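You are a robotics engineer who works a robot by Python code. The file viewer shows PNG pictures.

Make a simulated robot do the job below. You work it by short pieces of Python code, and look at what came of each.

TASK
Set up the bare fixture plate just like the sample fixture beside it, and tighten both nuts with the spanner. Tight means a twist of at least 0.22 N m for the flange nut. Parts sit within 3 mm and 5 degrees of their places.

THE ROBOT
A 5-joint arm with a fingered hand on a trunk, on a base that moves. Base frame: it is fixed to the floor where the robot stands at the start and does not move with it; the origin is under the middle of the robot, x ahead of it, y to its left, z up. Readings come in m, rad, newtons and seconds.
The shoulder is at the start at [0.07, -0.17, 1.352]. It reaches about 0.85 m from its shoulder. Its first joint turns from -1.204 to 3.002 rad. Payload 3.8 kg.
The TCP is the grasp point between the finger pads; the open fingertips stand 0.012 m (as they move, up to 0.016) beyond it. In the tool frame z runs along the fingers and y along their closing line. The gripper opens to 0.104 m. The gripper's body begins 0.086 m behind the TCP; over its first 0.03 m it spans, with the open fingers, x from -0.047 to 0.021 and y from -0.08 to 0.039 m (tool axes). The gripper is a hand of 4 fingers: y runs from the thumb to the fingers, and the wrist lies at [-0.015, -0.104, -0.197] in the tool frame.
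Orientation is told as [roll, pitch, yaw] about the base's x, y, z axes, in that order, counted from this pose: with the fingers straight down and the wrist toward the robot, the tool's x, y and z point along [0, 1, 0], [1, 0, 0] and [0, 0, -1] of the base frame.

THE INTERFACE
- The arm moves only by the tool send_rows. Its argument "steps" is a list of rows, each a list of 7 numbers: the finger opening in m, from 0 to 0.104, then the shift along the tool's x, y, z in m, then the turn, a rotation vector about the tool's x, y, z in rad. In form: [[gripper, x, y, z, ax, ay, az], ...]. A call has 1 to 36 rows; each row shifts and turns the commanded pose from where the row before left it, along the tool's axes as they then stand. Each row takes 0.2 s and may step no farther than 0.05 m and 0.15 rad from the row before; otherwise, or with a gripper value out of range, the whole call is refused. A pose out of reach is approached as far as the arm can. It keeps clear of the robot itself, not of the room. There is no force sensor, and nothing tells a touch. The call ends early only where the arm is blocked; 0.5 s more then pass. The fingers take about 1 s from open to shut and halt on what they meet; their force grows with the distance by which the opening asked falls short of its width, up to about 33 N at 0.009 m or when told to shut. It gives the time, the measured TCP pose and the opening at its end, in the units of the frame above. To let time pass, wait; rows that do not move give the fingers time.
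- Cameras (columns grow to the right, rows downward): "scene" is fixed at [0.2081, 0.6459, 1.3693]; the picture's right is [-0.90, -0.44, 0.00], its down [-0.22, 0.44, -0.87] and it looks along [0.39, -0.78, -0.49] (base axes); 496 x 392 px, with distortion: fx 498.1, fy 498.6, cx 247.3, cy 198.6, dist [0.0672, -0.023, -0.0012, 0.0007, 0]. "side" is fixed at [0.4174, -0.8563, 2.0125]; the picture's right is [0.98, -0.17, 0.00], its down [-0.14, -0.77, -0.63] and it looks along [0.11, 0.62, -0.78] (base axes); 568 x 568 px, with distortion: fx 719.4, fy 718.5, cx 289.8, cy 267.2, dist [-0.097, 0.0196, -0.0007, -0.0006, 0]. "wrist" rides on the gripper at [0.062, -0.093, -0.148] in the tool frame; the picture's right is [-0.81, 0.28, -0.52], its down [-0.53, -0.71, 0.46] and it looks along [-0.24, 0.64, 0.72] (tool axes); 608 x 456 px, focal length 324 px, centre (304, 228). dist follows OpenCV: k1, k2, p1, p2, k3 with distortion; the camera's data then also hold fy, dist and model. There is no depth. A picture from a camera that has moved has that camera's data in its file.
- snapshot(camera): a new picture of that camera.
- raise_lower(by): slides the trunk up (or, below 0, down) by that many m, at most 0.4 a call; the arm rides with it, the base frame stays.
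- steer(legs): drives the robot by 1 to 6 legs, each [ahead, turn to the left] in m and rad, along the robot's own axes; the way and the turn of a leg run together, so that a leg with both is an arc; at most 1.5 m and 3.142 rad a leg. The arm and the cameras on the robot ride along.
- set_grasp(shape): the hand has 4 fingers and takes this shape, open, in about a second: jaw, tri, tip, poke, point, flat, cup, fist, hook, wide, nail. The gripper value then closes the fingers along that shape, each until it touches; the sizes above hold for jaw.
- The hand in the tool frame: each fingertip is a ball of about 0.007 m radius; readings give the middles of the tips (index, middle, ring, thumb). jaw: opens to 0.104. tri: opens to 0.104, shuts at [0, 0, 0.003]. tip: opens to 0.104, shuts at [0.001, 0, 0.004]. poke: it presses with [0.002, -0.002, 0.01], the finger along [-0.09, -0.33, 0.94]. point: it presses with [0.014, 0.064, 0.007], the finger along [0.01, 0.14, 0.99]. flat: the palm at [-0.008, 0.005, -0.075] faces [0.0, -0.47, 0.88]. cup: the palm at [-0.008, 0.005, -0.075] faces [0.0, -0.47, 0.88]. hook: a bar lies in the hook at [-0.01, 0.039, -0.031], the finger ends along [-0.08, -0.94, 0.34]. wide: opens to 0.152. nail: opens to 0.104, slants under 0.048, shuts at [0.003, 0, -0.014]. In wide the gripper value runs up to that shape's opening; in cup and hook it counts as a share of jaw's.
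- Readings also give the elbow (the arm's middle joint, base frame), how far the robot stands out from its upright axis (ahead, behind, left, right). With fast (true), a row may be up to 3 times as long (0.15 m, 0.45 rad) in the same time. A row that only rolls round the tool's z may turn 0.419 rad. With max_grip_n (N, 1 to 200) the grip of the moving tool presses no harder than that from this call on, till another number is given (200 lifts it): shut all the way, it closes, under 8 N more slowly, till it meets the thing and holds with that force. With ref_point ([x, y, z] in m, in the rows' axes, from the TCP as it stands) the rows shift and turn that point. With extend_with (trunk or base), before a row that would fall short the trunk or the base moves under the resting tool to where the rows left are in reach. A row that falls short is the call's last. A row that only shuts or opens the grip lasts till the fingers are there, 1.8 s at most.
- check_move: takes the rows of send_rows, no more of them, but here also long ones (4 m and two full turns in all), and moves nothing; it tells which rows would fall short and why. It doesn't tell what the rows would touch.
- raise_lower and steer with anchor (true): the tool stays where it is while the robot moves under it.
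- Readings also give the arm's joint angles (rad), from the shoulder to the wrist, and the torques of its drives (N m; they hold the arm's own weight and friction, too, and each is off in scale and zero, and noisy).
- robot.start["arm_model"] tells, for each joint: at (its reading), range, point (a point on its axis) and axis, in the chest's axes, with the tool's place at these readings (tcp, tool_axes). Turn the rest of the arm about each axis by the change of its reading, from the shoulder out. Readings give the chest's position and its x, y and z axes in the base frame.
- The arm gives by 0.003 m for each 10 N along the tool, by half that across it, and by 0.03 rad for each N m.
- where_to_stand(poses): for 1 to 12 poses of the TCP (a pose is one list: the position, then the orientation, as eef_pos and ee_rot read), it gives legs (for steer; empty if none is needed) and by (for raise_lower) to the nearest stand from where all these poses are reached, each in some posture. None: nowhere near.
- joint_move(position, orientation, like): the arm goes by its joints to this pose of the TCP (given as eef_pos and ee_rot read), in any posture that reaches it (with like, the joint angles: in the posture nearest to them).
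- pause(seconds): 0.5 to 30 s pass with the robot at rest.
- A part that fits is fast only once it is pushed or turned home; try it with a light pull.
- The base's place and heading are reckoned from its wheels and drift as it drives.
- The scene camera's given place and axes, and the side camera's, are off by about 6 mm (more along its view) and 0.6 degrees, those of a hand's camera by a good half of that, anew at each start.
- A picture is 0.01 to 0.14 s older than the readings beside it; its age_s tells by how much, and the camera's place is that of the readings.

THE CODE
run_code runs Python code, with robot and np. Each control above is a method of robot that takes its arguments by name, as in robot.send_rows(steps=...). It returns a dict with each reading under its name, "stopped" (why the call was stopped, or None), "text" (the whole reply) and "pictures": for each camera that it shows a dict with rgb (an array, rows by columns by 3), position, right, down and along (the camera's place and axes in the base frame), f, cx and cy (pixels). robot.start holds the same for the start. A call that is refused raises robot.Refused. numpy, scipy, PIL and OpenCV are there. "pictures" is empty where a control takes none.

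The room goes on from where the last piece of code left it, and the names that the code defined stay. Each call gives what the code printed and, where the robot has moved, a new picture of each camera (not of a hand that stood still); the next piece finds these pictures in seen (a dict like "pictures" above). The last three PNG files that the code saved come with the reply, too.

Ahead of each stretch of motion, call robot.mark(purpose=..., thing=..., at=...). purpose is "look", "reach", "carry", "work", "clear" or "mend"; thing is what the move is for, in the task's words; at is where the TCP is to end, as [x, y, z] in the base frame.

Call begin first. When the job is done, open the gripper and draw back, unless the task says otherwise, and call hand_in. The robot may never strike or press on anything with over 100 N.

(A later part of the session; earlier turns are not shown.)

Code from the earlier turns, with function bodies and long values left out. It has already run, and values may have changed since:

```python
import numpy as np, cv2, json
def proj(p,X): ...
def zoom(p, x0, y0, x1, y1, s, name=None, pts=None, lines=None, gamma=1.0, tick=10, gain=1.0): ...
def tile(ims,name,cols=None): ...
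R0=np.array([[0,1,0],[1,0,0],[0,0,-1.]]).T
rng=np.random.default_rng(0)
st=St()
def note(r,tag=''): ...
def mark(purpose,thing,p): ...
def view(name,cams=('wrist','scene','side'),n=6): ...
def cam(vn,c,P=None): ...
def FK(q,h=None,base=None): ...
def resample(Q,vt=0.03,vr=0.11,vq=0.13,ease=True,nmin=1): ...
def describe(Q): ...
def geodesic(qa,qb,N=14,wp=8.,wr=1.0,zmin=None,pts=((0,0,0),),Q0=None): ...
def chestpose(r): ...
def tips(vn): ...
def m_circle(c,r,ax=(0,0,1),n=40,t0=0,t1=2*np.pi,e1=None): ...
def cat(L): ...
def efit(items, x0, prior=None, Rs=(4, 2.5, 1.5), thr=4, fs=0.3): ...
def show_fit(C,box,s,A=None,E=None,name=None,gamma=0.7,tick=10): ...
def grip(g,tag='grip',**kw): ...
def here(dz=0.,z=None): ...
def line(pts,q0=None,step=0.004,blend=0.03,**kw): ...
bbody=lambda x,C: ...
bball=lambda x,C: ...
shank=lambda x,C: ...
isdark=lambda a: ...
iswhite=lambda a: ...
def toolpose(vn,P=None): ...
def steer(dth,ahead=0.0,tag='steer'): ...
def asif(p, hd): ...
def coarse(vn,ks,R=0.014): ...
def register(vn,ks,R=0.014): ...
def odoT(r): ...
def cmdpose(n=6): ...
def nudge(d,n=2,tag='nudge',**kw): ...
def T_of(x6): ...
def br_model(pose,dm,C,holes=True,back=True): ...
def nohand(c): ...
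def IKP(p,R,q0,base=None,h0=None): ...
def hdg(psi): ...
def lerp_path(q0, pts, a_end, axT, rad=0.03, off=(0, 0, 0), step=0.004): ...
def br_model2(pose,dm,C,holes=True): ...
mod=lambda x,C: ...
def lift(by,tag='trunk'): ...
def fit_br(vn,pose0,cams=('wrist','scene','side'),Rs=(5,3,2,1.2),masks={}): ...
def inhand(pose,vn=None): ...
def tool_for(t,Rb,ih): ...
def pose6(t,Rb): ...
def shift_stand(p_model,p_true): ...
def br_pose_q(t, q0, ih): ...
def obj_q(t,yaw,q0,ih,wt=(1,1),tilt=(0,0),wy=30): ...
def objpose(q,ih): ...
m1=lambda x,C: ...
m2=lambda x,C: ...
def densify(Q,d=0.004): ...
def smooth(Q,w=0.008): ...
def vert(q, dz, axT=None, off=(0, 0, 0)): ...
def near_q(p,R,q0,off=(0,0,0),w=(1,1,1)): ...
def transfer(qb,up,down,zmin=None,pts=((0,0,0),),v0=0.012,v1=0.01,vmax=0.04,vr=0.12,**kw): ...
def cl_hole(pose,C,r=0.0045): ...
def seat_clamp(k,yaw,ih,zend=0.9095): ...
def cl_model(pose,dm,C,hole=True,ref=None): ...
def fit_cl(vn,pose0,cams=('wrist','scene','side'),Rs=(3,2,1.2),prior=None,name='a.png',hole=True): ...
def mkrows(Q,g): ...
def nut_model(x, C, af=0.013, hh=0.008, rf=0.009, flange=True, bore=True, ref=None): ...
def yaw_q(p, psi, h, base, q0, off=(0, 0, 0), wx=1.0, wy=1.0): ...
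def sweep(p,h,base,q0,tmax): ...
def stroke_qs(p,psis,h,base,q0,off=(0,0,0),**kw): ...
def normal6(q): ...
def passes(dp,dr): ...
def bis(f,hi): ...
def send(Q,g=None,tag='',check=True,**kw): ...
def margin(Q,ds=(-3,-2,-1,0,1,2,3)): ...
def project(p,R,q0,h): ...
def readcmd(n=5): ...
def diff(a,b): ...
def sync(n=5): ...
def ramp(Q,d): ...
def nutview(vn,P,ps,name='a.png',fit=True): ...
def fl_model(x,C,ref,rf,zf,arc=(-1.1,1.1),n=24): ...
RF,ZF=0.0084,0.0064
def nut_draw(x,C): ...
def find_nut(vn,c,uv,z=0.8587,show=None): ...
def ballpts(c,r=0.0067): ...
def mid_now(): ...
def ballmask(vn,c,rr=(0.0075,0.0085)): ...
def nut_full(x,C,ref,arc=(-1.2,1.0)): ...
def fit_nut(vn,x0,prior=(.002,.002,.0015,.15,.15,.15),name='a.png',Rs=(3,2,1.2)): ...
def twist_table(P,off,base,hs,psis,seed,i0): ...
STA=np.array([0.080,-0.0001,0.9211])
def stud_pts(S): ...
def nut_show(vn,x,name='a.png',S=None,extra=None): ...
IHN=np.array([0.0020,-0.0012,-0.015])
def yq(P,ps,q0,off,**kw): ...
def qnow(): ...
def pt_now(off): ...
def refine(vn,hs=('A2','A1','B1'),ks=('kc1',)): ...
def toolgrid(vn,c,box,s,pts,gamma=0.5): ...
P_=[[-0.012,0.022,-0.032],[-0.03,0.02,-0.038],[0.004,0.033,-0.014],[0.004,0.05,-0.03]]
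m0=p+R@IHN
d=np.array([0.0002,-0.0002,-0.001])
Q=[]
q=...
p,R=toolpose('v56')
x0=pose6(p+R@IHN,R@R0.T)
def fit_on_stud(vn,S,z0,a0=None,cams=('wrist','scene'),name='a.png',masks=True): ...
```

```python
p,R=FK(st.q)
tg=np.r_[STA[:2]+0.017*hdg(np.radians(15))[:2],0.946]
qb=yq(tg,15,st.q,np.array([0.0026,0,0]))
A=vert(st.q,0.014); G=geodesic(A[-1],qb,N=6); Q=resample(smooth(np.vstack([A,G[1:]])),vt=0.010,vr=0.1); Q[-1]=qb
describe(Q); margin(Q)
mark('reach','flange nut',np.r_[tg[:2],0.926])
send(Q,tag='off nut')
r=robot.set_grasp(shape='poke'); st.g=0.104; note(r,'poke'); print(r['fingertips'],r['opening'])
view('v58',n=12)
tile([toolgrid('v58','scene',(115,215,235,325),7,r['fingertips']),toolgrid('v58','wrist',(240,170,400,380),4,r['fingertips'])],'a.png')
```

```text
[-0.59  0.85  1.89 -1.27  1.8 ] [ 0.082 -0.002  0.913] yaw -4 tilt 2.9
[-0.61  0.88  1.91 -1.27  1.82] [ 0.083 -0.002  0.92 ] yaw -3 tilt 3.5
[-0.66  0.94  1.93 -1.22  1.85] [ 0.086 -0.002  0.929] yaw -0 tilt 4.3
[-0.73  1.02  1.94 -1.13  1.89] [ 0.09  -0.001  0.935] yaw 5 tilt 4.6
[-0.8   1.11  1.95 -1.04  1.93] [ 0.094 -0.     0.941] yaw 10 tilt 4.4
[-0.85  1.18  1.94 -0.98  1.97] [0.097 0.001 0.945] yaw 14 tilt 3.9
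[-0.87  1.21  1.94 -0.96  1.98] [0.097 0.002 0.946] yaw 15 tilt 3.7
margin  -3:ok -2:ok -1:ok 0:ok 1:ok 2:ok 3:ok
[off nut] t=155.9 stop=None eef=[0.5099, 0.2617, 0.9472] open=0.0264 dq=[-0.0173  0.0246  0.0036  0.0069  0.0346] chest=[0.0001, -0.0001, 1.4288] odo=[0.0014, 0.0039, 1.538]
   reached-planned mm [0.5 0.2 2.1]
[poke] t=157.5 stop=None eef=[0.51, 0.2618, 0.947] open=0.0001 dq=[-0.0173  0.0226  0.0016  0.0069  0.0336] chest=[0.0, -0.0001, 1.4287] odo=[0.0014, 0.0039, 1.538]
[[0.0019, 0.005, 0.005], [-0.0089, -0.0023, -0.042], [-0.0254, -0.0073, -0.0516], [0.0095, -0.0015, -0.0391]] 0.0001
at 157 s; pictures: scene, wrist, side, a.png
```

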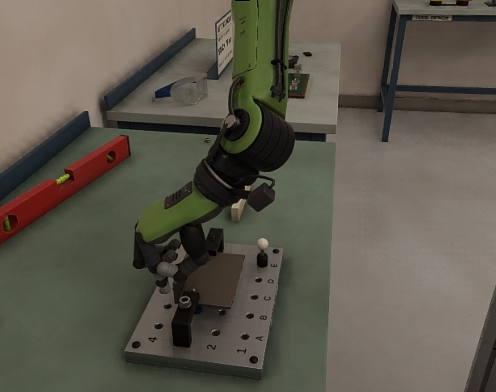

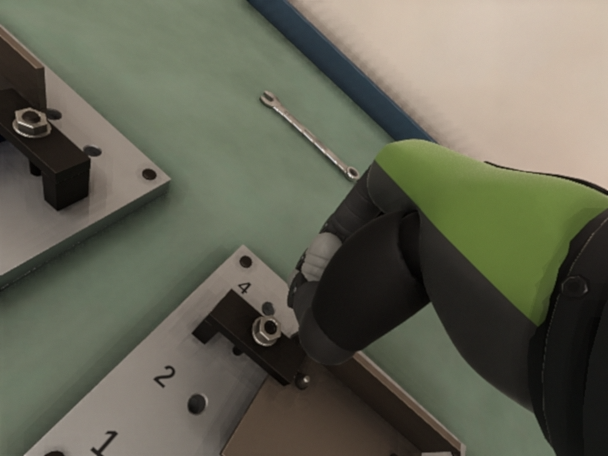

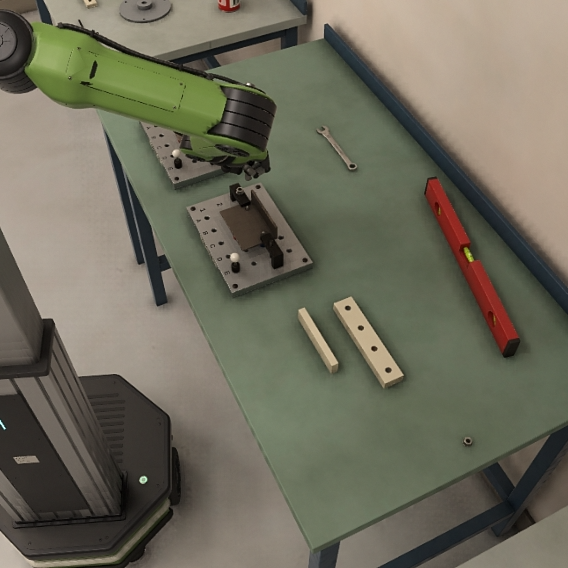

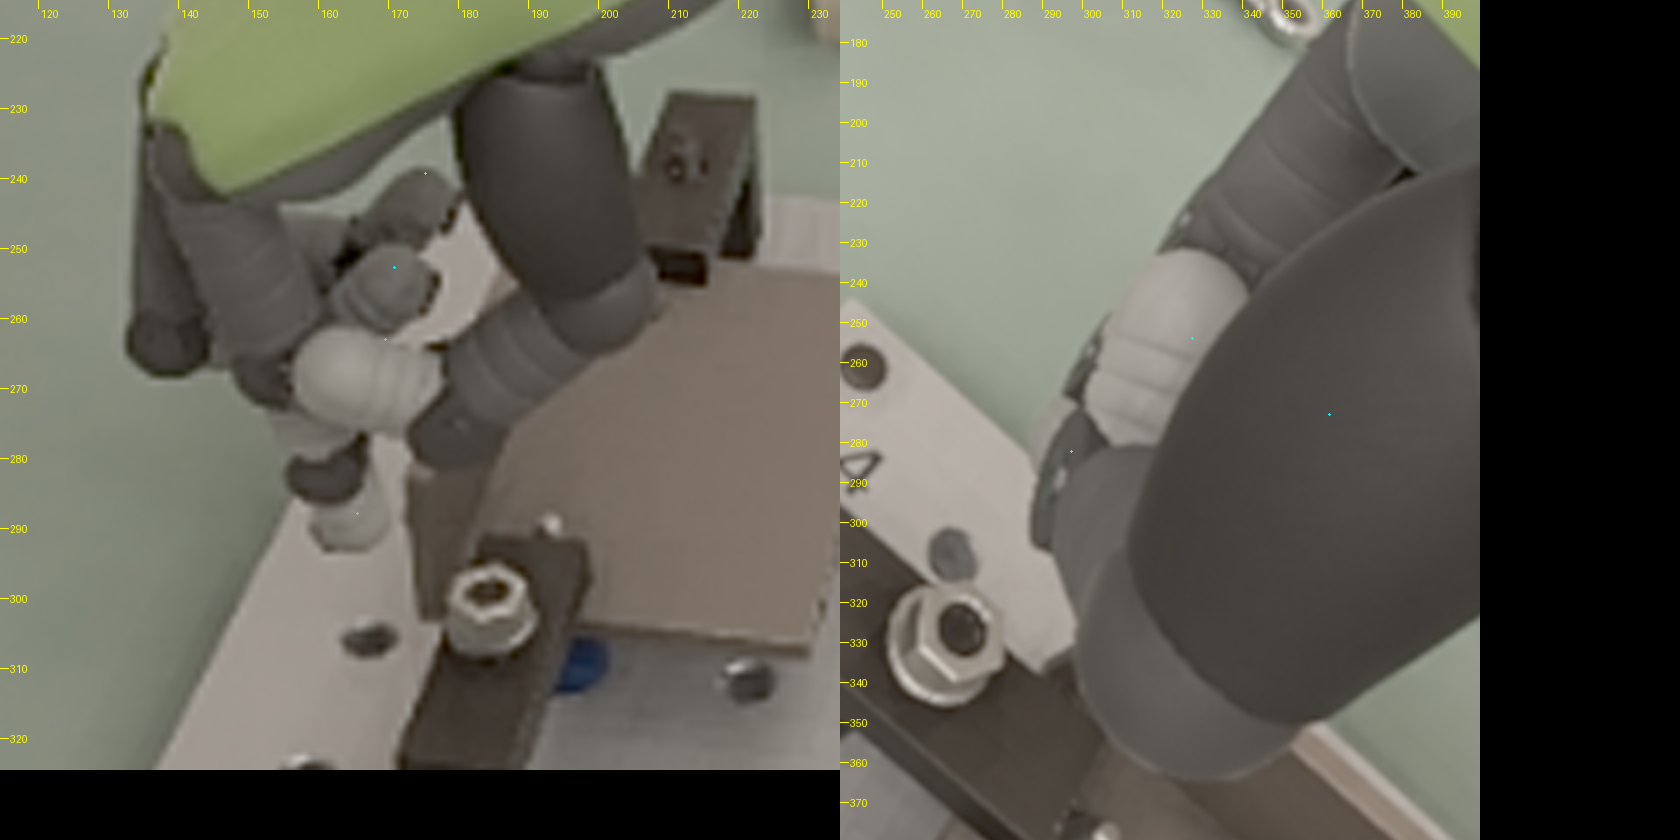

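```python
view('v58',n=16); refine('v58',hs=('A2','A4'),ks=('kc2','ks3'))
x=fit_on_stud('v58',STA,[0.9235],masks=False)
key='fingertips at the last pose, as now bent (base frame)'
def tips_free(n=8):
    # fingertips in the tool frame from two turns of the checked pose (nothing moves)
    out=[]
    for i in range(n):
        d=rng.normal(size=3)*0.01; A=[];B=[]
        base_=np.array(robot.check_move(steps=[[float(st.g),*map(float,d),0,0,0]])[key])
        bx=np.array(robot.check_move(steps=[[float(st.g),*map(float,d),np.pi,0,0]])[key]); bz=np.array(robot.check_move(steps=[[float(st.g),*map(float,d),0,0,np.pi]])[key])
        out.append((base_-bx,base_-bz))
    a=np.mean([o[0] for o in out],0)/2; b=np.mean([o[1] for o in out],0)/2
    c,Cx=chestpose(st.r); Rw=Cx@st.cmd[1]; a=a@Rw; b=b@Rw
    return np.c_[b[:,0],(a[:,1]+b[:,1])/2,a[:,2]]
TP=tips_free(); print(TP)
psis=np.arange(60,-21,-10)
o=twist_table(np.r_[STA[:2],0.9205],TP[0],st.base,[st.h],psis,[-0.85,1.12,1.78,-0.55,1.53],2)[st.h]
for q,t,ps in zip(*o,psis): print(ps,q.round(2),t.round(1),np.linalg.norm(normal6(q)[:3]).round(1))
```

```text
{'A2': ((0.05, -0.87), True), 'A4': ((0.9, -0.98), True), 'kc2': ((0.26, -0.97), True), 'ks3': ((0.53, -0.74), True)}
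D [-0.      0.0008 -0.0005  0.0011  0.0007  0.0009]
nut top z 0.9228 flats 56.2 off [-0.1 -0.1] res 0.23 n 124
[[ 0.0021  0.005   0.0049]
 [-0.0091 -0.0029 -0.0422]
 [-0.025  -0.0069 -0.052 ]
 [ 0.0101 -0.0011 -0.0388]]
60 [-1.04  1.42  1.77 -0.32  1.55] 7.6 9.7
50 [-1.01  1.36  1.82 -0.47  1.63] 5.8 6.3
40 [-0.96  1.29  1.86 -0.61  1.7 ] 3.5 4.1
30 [-0.91  1.2   1.9  -0.75  1.76] 1.2 2.6
20 [-0.84  1.1   1.93 -0.91  1.79] 0.8 1.7
10 [-0.75  1.    1.95 -1.08  1.8 ] 2.3 1.6
0 [-0.66  0.91  1.95 -1.25  1.82] 3.1 1.9
-10 [-0.56  0.84  1.94 -1.41  1.85] 3.6 2.1
-20 [-0.48  0.77  1.91 -1.55  1.9 ] 3.9 2.2
at 157 s; pictures: scene, wrist, side, a.png
```

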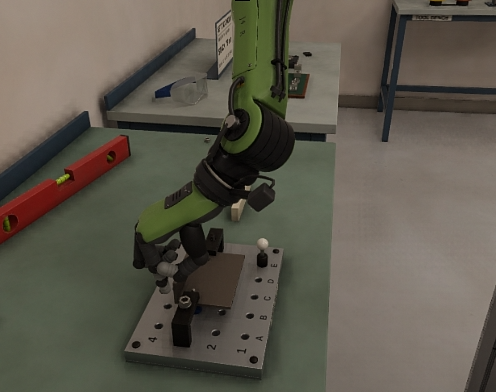

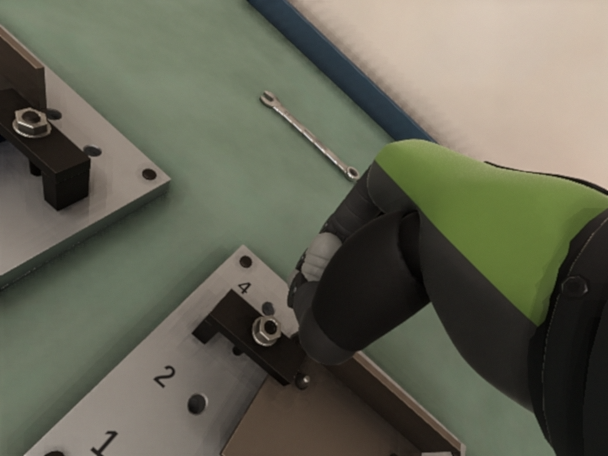

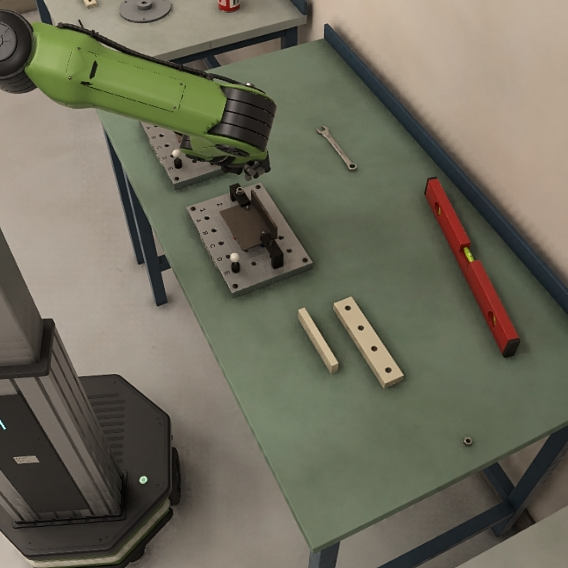

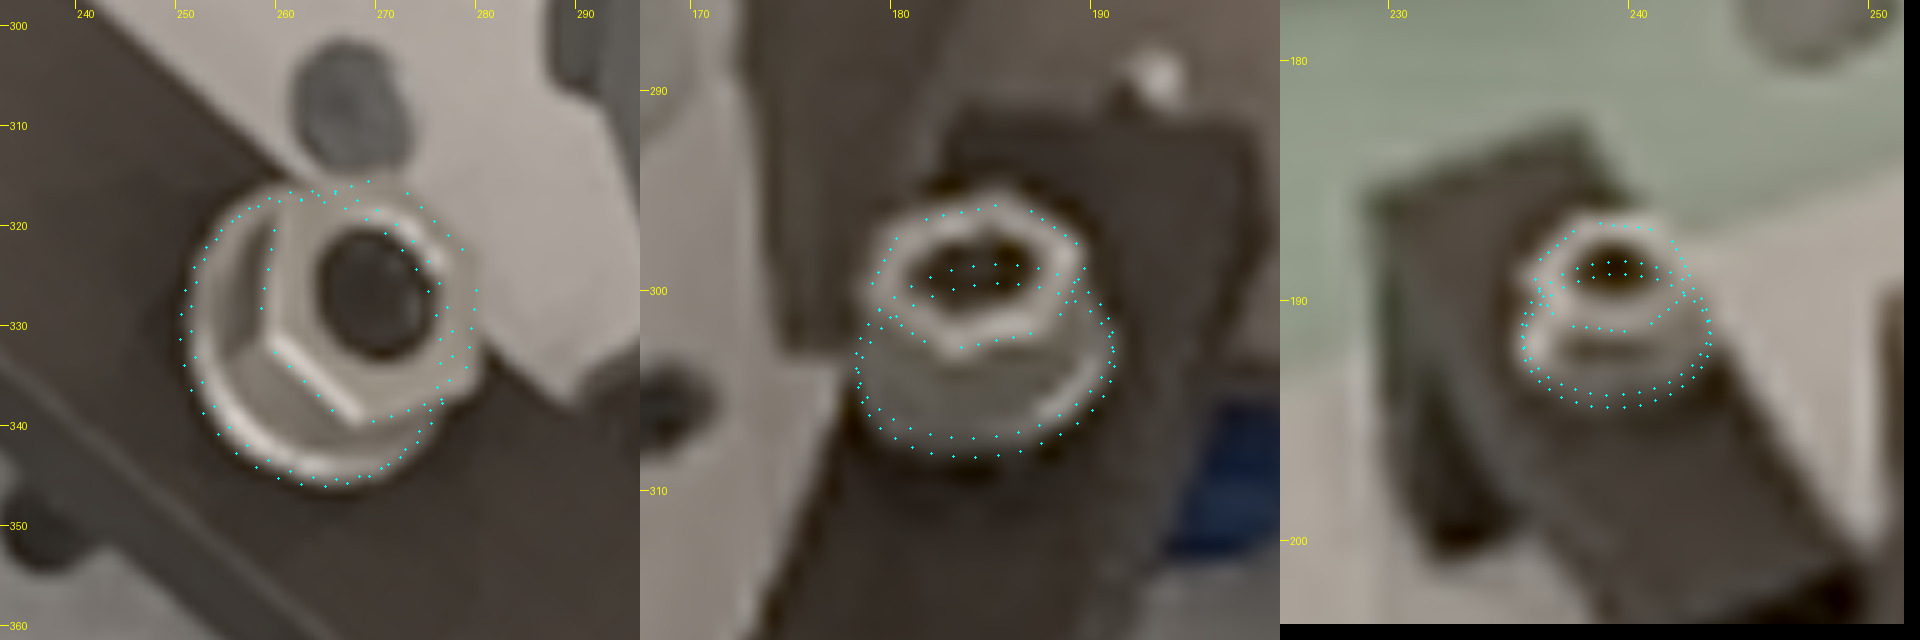

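```python
def ring3(c,C,r=0.0067):
    d=np.array(c)-C['position']; return m_circle(c,r,d,n=20)[0]
ims=[]
for c,box,s in (('scene',(130,225,200,305),11),('side',(225,150,285,205),14)):
    C=cam('v58',c); tp=tips('v58'); ims.append(show_fit(C,box,s,np.vstack([tp]+[ring3(t,C) for t in tp]),gamma=0.55))
tile(ims,'a.png'); print(tips('v58'))
```

```text
[[ 0.1024  0.0052  0.9422]
 [ 0.0961 -0.0094  0.9883]
 [ 0.0951 -0.0271  0.997 ]
 [ 0.0922  0.0087  0.9861]]
at 157 s; pictures: a.png
```

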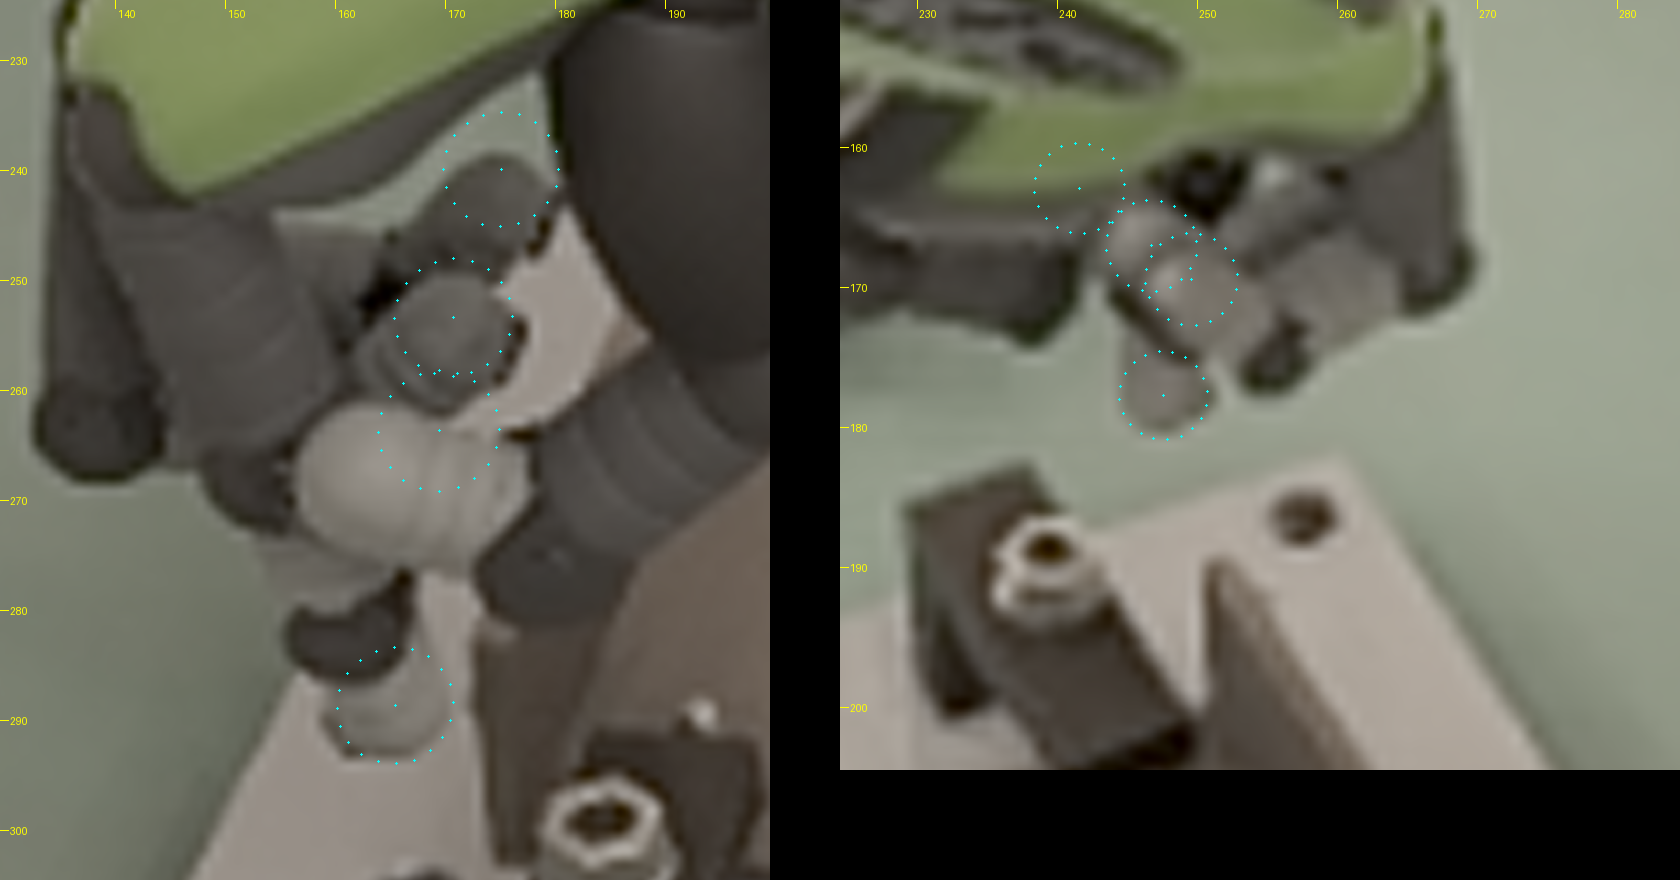

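```python
TIP=np.array([0.0020,0.0052,0.0049])
def orbit_pts(S,a0,a1,R,z0,z1,n_per=20):
    n=int(round(abs(a1-a0)/360*n_per)); s=(np.arange(n)+1)/n; a=np.radians(a0+(a1-a0)*s)
    return np.c_[S[0]+R*np.cos(a),S[1]+R*np.sin(a),z0+(z1-z0)*s]
def follow(P,Rref,q0,off):
    Q=[];q=np.array(q0)
    for p in P: q=near_q(p,Rref,q,off=off); Q.append(q)
    return np.array(Q)
OC=STA+[0,0.0004,0]
def pol(S,a,R,z): return np.r_[S[:2]+R*hdg(np.radians(a))[:2],z]
P=[pol(OC,16,0.0215,0.937),pol(OC,16,0.0195,0.930),pol(OC,12,0.0175,0.924),pol(OC,2,0.0150,0.9212),pol(OC,-12,0.0130,0.9206)]
P+=list(orbit_pts(OC,-12,-12-342,0.0122,0.9206,0.9200))
P+=[pol(OC,-12-342-14,0.0135,0.9200),pol(OC,-12-342-22,0.0155,0.9202)]
q_c=yq(np.r_[STA[:2],0.9205],17,st.q,TIP); Rref=FK(q_c)[1]
Q=follow(P,Rref,st.q,TIP)
print(np.abs(np.diff(np.vstack([st.q,Q]),axis=0)).max(0)); describe(Q[::4]); margin(Q)
```

```text
[0.0351 0.0553 0.0156 0.0339 0.0643]
[-0.86  1.19  1.93 -0.92  1.92] [0.096 0.003 0.942] yaw 17 tilt 3.0
[-0.82  1.1   1.9  -0.92  1.82] [ 0.088 -0.006  0.925] yaw 17 tilt 1.8
[-0.86  1.12  1.93 -0.93  1.86] [ 0.077 -0.015  0.925] yaw 17 tilt 0.6
[-0.83  1.07  1.96 -0.98  1.8 ] [ 0.064 -0.008  0.925] yaw 17 tilt 0.4
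[-0.77  1.02  1.95 -1.    1.73] [0.067 0.006 0.925] yaw 17 tilt 1.4
[-0.76  1.03  1.91 -0.96  1.74] [0.082 0.007 0.925] yaw 17 tilt 2.3
[-0.81  1.09  1.9  -0.92  1.82] [ 0.089 -0.005  0.925] yaw 17 tilt 1.9
margin  -3:ok -2:ok -1:ok 0:ok 1:ok 2:ok 3:ok
at 157 s; pictures: scene, wrist, side
```

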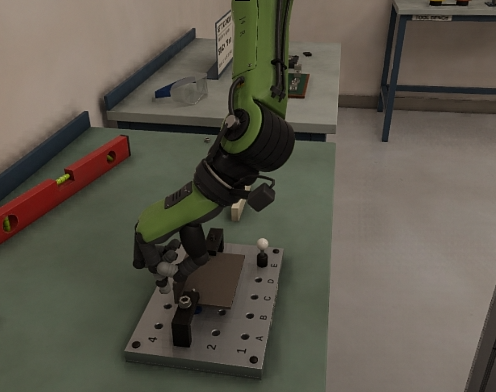

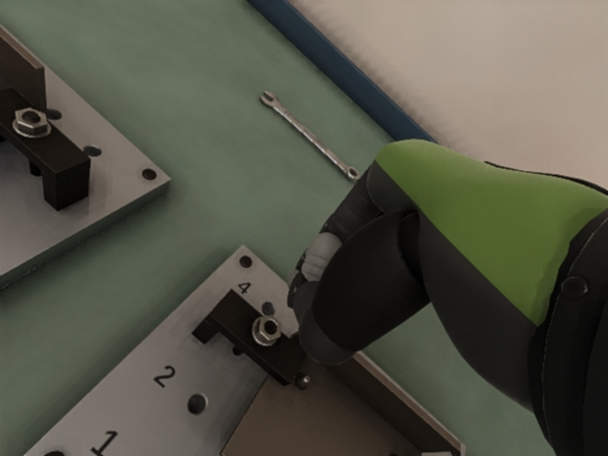

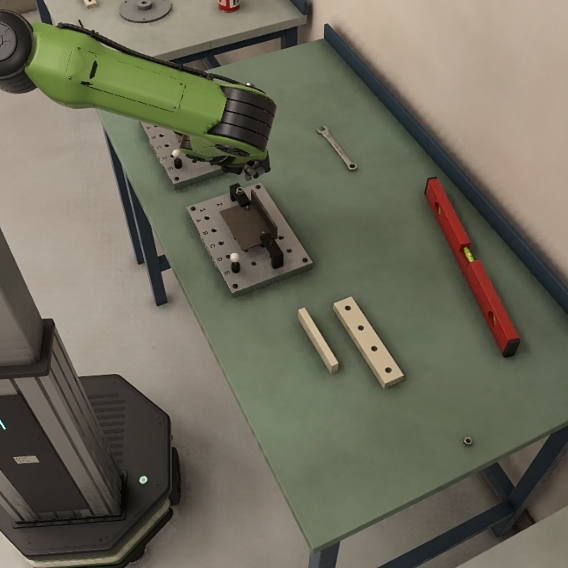

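```python
mark('work','flange nut',np.r_[STA[:2],0.925])
Qo=Q[:-2]
send(Qo[:9],tag='roll 1a')
view('v59',n=12); refine('v59',hs=('A2','A1'),ks=('kc2','kc1'))
print(tips('v59')[0]-STA,st.r['fingertips'],st.r['joint torques'],P[8]-STA)
x=fit_on_stud('v59',STA,[0.9225],cams=('scene',),masks=False)
```

```text
[roll 1a] t=159.8 stop=None eef=[0.4959, 0.2408, 0.9253] open=0.0001 dq=[-0.0078  0.0126  0.0046  0.0016  0.0186] chest=[0.0001, 0.0002, 1.4287] odo=[0.0014, 0.0039, 1.538]
   reached-planned mm [0.1 0.8 1.7]
{'A2': ((0.26, -0.79), True), 'A1': ((0.1, -0.84), True), 'kc2': ((0.78, -0.68), True), 'kc1': ((0.06, -0.65), True)}
D [-0.      0.0007 -0.0006  0.0002  0.0005 -0.    ]
[-0.0066 -0.0112  0.0037] [[0.0034, -0.0027, 0.0016], [-0.009, -0.004, -0.047], [-0.0249, -0.0067, -0.0553], [0.0065, -0.0041, -0.0408]] [0.18, 7.98, 0.2, 1.89, 0.12, -0.21, 0.1] [ 0.0013 -0.0117 -0.0006]
nut top z 0.9226 flats 26.1 off [0.3 0.1] res 0.21 n 64
at 160 s; pictures: scene, wrist, side, a.png
```

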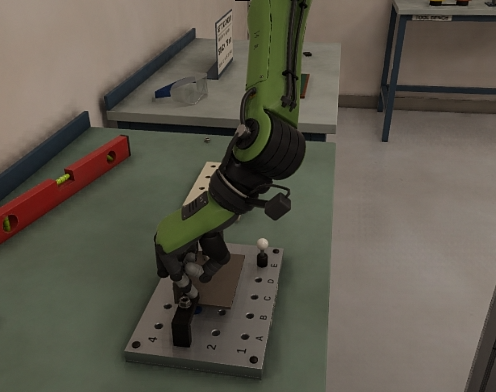

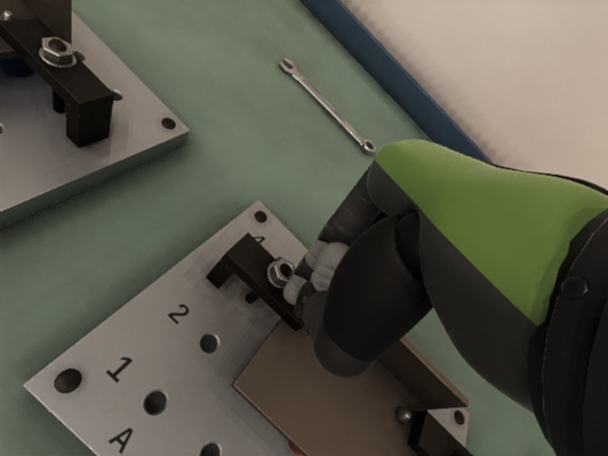

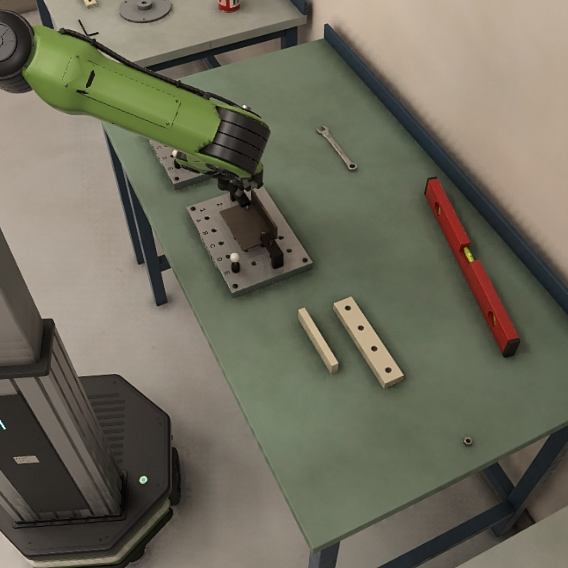

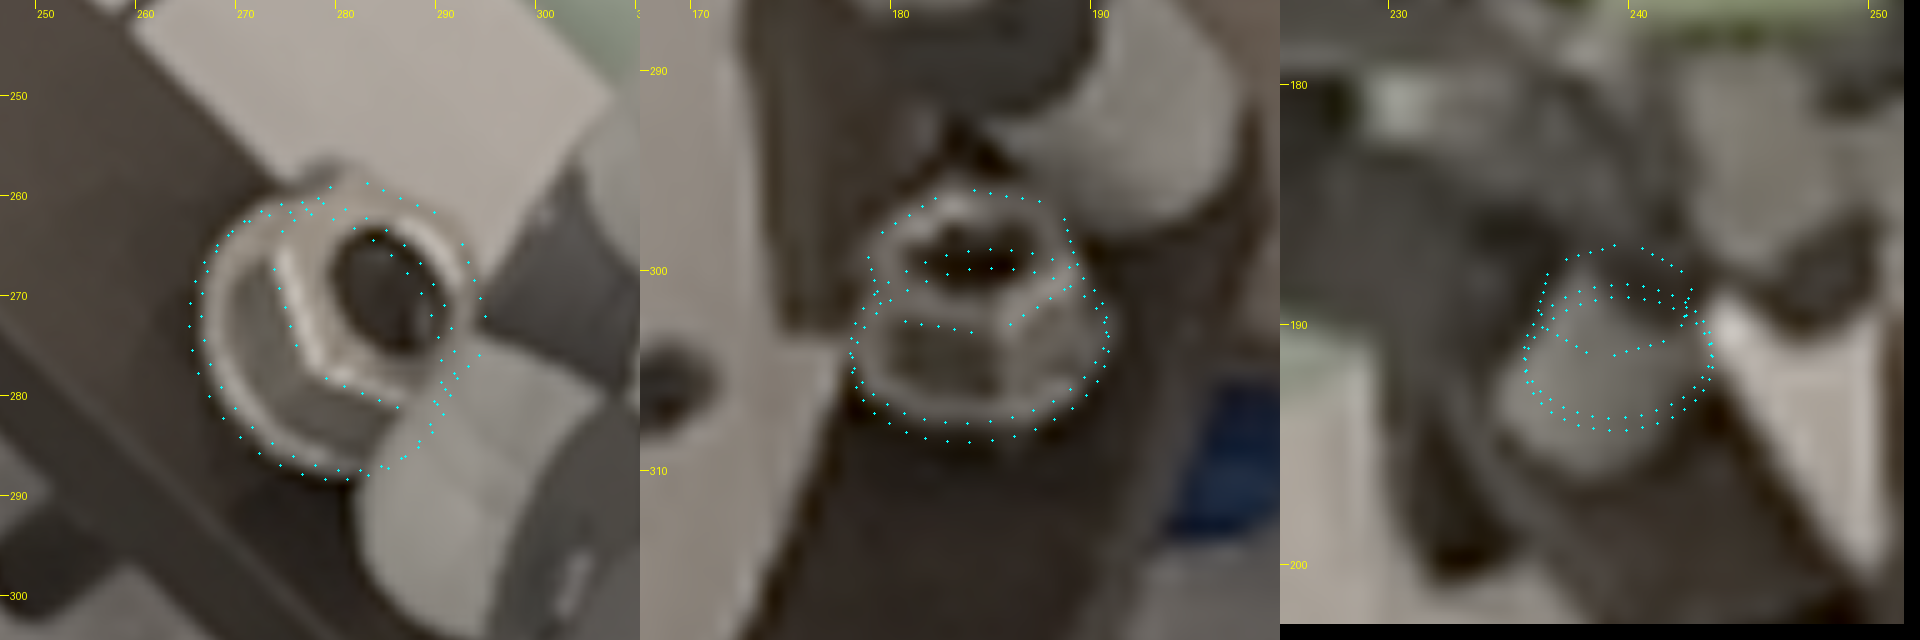

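```python
TIP=np.array([0.0032,-0.0025,0.0018])
OC=STA+[0,-0.0003,0]
P=[pol(OC,-128,0.0142,0.9222),pol(OC,-142,0.0138,0.9200),pol(OC,-158,0.0126,0.9195)]
P+=list(orbit_pts(OC,-158,-158-306,0.0122,0.9195,0.9192))
Q=follow(P,Rref,st.q,TIP); print(np.abs(np.diff(np.vstack([st.q,Q]),axis=0)).max(0))
send(Q,tag='roll 1b')
view('v60',n=12); refine('v60',hs=('A2','A1'),ks=('kc2','kc1'))
print(tips('v60')[0]-STA,st.r['fingertips'],st.r['joint torques'],P[-1]-STA)
x=fit_on_stud('v60',STA,[0.9225,0.921,0.9195],cams=('scene','wrist'),masks=False)
```

```text
[0.0211 0.0274 0.0101 0.0131 0.0331]
[roll 1b] t=164.3 stop=None eef=[0.498, 0.2389, 0.9217] open=0.0001 dq=[-0.0113  0.0115  0.0028  0.0019  0.016 ] chest=[0.0002, -0.0002, 1.4288] odo=[0.0014, 0.0038, 1.538]
   reached-planned mm [-0.1 -1.7  0.9]
{'A2': ((0.23, -0.38), True), 'A1': ((0.08, -0.25), True), 'kc2': ((0.84, -0.43), True), 'kc1': ((0.12, -0.09), True)}
D [ 0.      0.0004 -0.0006 -0.0003  0.0005  0.0016]
[ 0.0012 -0.0135 -0.0024] [[0.002, 0.0015, 0.0026], [-0.009, -0.004, -0.047], [-0.0249, -0.0067, -0.0553], [0.0065, -0.0041, -0.0408]] [0.34, 8.27, -0.07, 3.21, 0.07, 0.43, 0.14] [-0.003  -0.0121 -0.0019]
nut top z 0.9216 flats 0.6 off [ 0.5 -0.1] res 0.28 n 124
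at 164 s; pictures: scene, wrist, side, a.png
```

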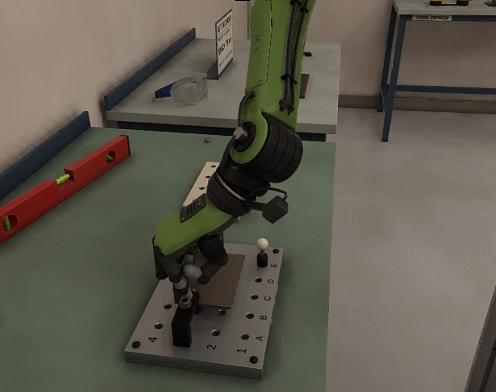

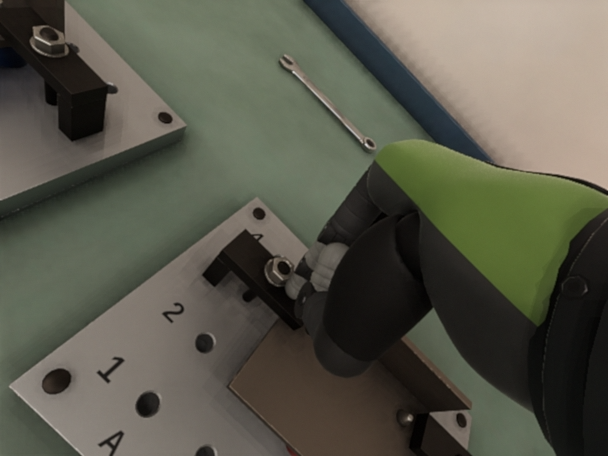

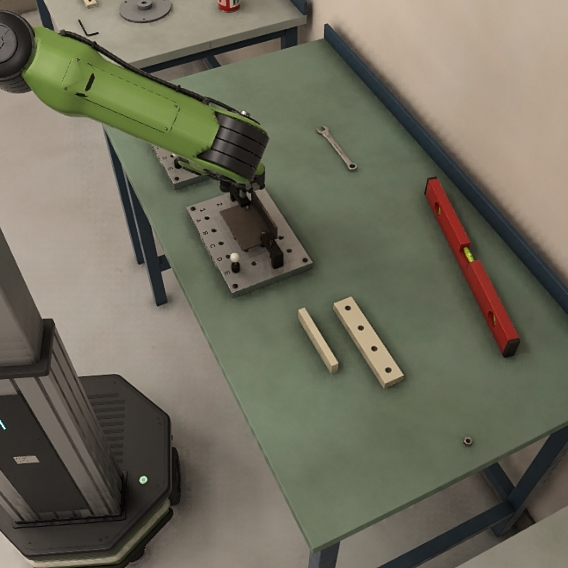

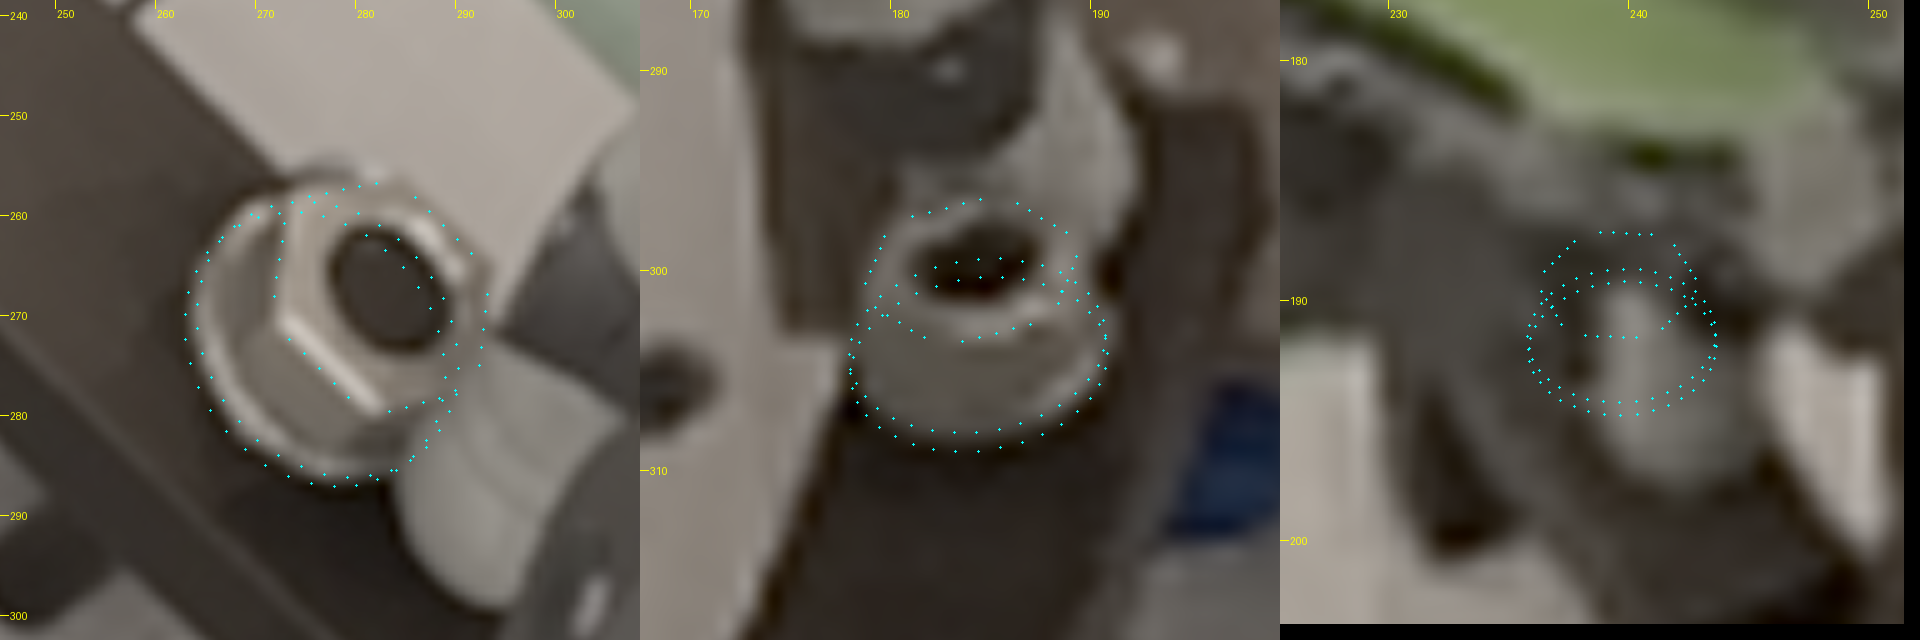

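```python
def nut_z(vn,c,S,z0,a0):
    ref=np.r_[S[:2],z0,0,0,0]
    def mod(x,C): return cat([nut_model(np.r_[S[:2],x[0],0,0,x[1]],C,bore=False,af=0.0132),m_circle(np.r_[S[:2],x[0]],0.0036,n=24),fl_model(np.r_[S[:2],x[0],0,0,0],C,ref,RF,ZF,arc=(-1.2,1.2),n=16)])
    y=efit([(cam(vn,c),mod,None)],[z0,np.radians(a0)],[.002,.2],Rs=(2,1.5,1.2),thr=2.5); return round(y[0],4),round(np.degrees(y[1])%60,1),round(efit.res,2)
for vn,a in (('v57',58),('v58',56),('v59',26),('v60',0)):
    print(vn,nut_z(vn,'wrist',STA,0.9225,a),nut_z(vn,'scene',STA,0.9225,a))
tile([zoom(cam(v,'scene'),172,288,198,314,18,gamma=0.6,tick=5,lines=[[(172,299.4),(198,299.4)],[(172,308),(198,308)]]) for v in ('v57','v58','v59','v60')],'a.png')
tile([zoom(cam(v,'wrist'),int(u)-20,int(w)-16,int(u)+16,int(w)+20,13,gamma=0.5) for v in ('v57','v58','v59','v60') for u,w in proj(cam(v,'wrist'),[0.08,0,0.9225])],'b.png')
```

```text
v57 (np.float64(0.9231), np.float64(58.7), np.float64(0.45)) (np.float64(0.9224), np.float64(4.5), np.float64(0.22))
v58 (np.float64(0.923), np.float64(57.2), np.float64(0.42)) (np.float64(0.9229), np.float64(56.6), np.float64(0.21))
v59 (np.float64(0.9231), np.float64(27.6), np.float64(0.43)) (np.float64(0.9226), np.float64(23.5), np.float64(0.2))
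v60 (np.float64(0.9224), np.float64(58.7), np.float64(0.35)) (np.float64(0.9217), np.float64(5.2), np.float64(0.27))
at 164 s; pictures: a.png, b.png
```

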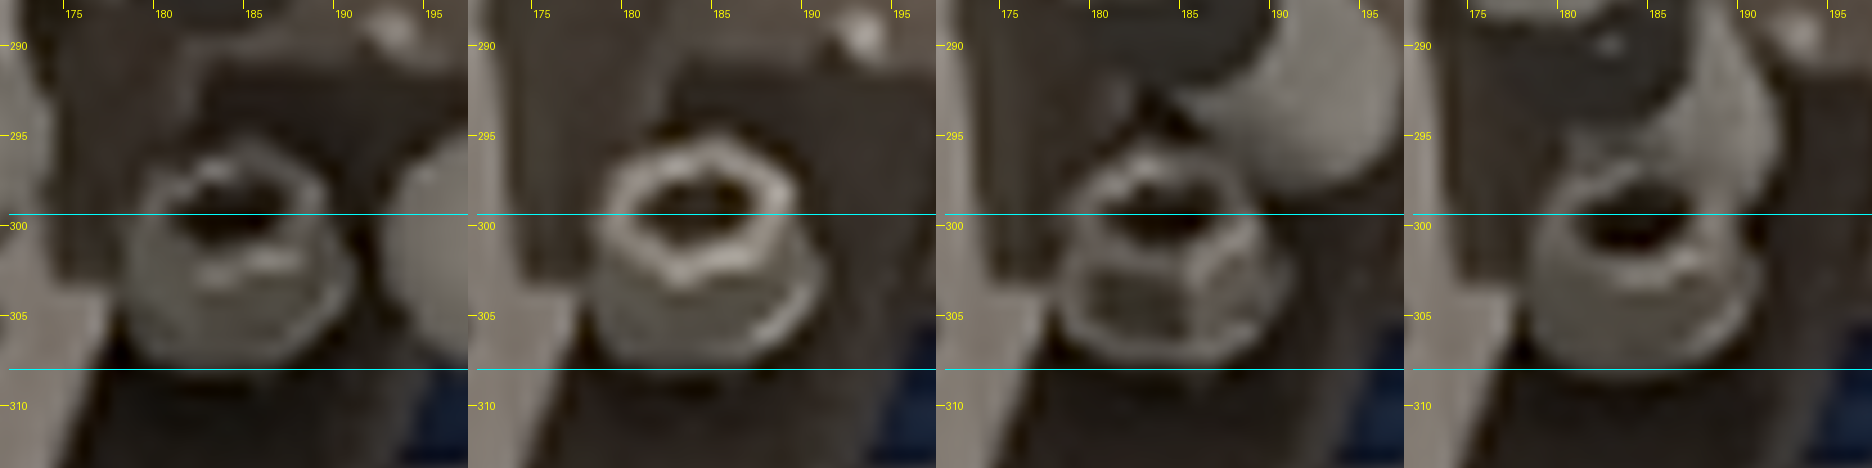

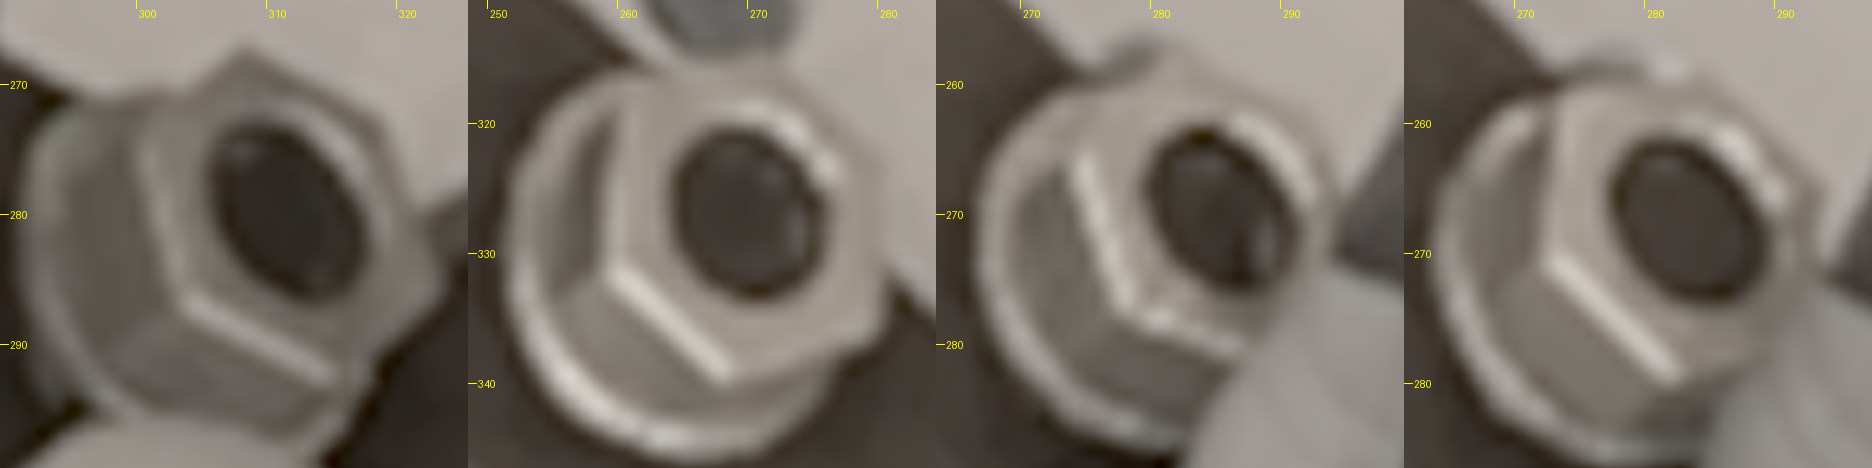

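```python
TIP=np.array([0.0027,-0.0010,0.0023])
OC=STA+[0,0.0003,0]
P=[pol(OC,-118,0.0108,0.9198)]+list(orbit_pts(OC,-118,-118-342,0.0095,0.9200,0.9200,n_per=18))
Q=follow(P,Rref,st.q,TIP); print(np.abs(np.diff(np.vstack([st.q,Q]),axis=0)).max(0))
send(Q,tag='roll 2')
view('v61',n=12); refine('v61',hs=('A2','A1'),ks=('kc2','kc1'))
print(tips('v61')[0]-STA,st.r['fingertips'],st.r['joint torques'],P[-1]-STA)
x=fit_on_stud('v61',STA,[0.9215,0.920,0.919],cams=('scene','wrist'),masks=False)
print(nut_z('v61','wrist',STA,x[2],np.degrees(x[5])),nut_z('v61','scene',STA,x[2],np.degrees(x[5])))
```

```text
[0.0153 0.0142 0.0127 0.0165 0.0183]
[roll 2] t=168.4 stop=None eef=[0.5005, 0.2417, 0.9225] open=0.0001 dq=[-0.0124  0.0166  0.0025 -0.0002  0.0225] chest=[0.0006, 0.0001, 1.4286] odo=[0.0014, 0.0039, 1.538]
   reached-planned mm [ 1.5 -1.7  1.5]
{'A2': ((0.57, 0.79), True), 'A1': ((0.32, 0.77), True), 'kc2': ((1.32, 1.0), True), 'kc1': ((0.27, 0.97), True)}
D [-0.0002 -0.0008 -0.0009 -0.0013  0.0008  0.0003]
[ 0.0022 -0.0115 -0.0008] [[0.002, 0.0015, 0.0026], [-0.009, -0.004, -0.047], [-0.0249, -0.0067, -0.0553], [0.0065, -0.0041, -0.0408]] [0.92, 7.38, -0.09, 3.93, 0.1, 1.15, 0.2] [-0.0016 -0.0091 -0.0011]
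nut top z 0.9209 flats 33.9 off [0.4 0. ] res 0.26 n 124
(np.float64(0.9218), np.float64(39.4), np.float64(0.33)) (np.float64(0.9211), np.float64(22.3), np.float64(0.27))
at 169 s; pictures: scene, wrist, side, a.png
```

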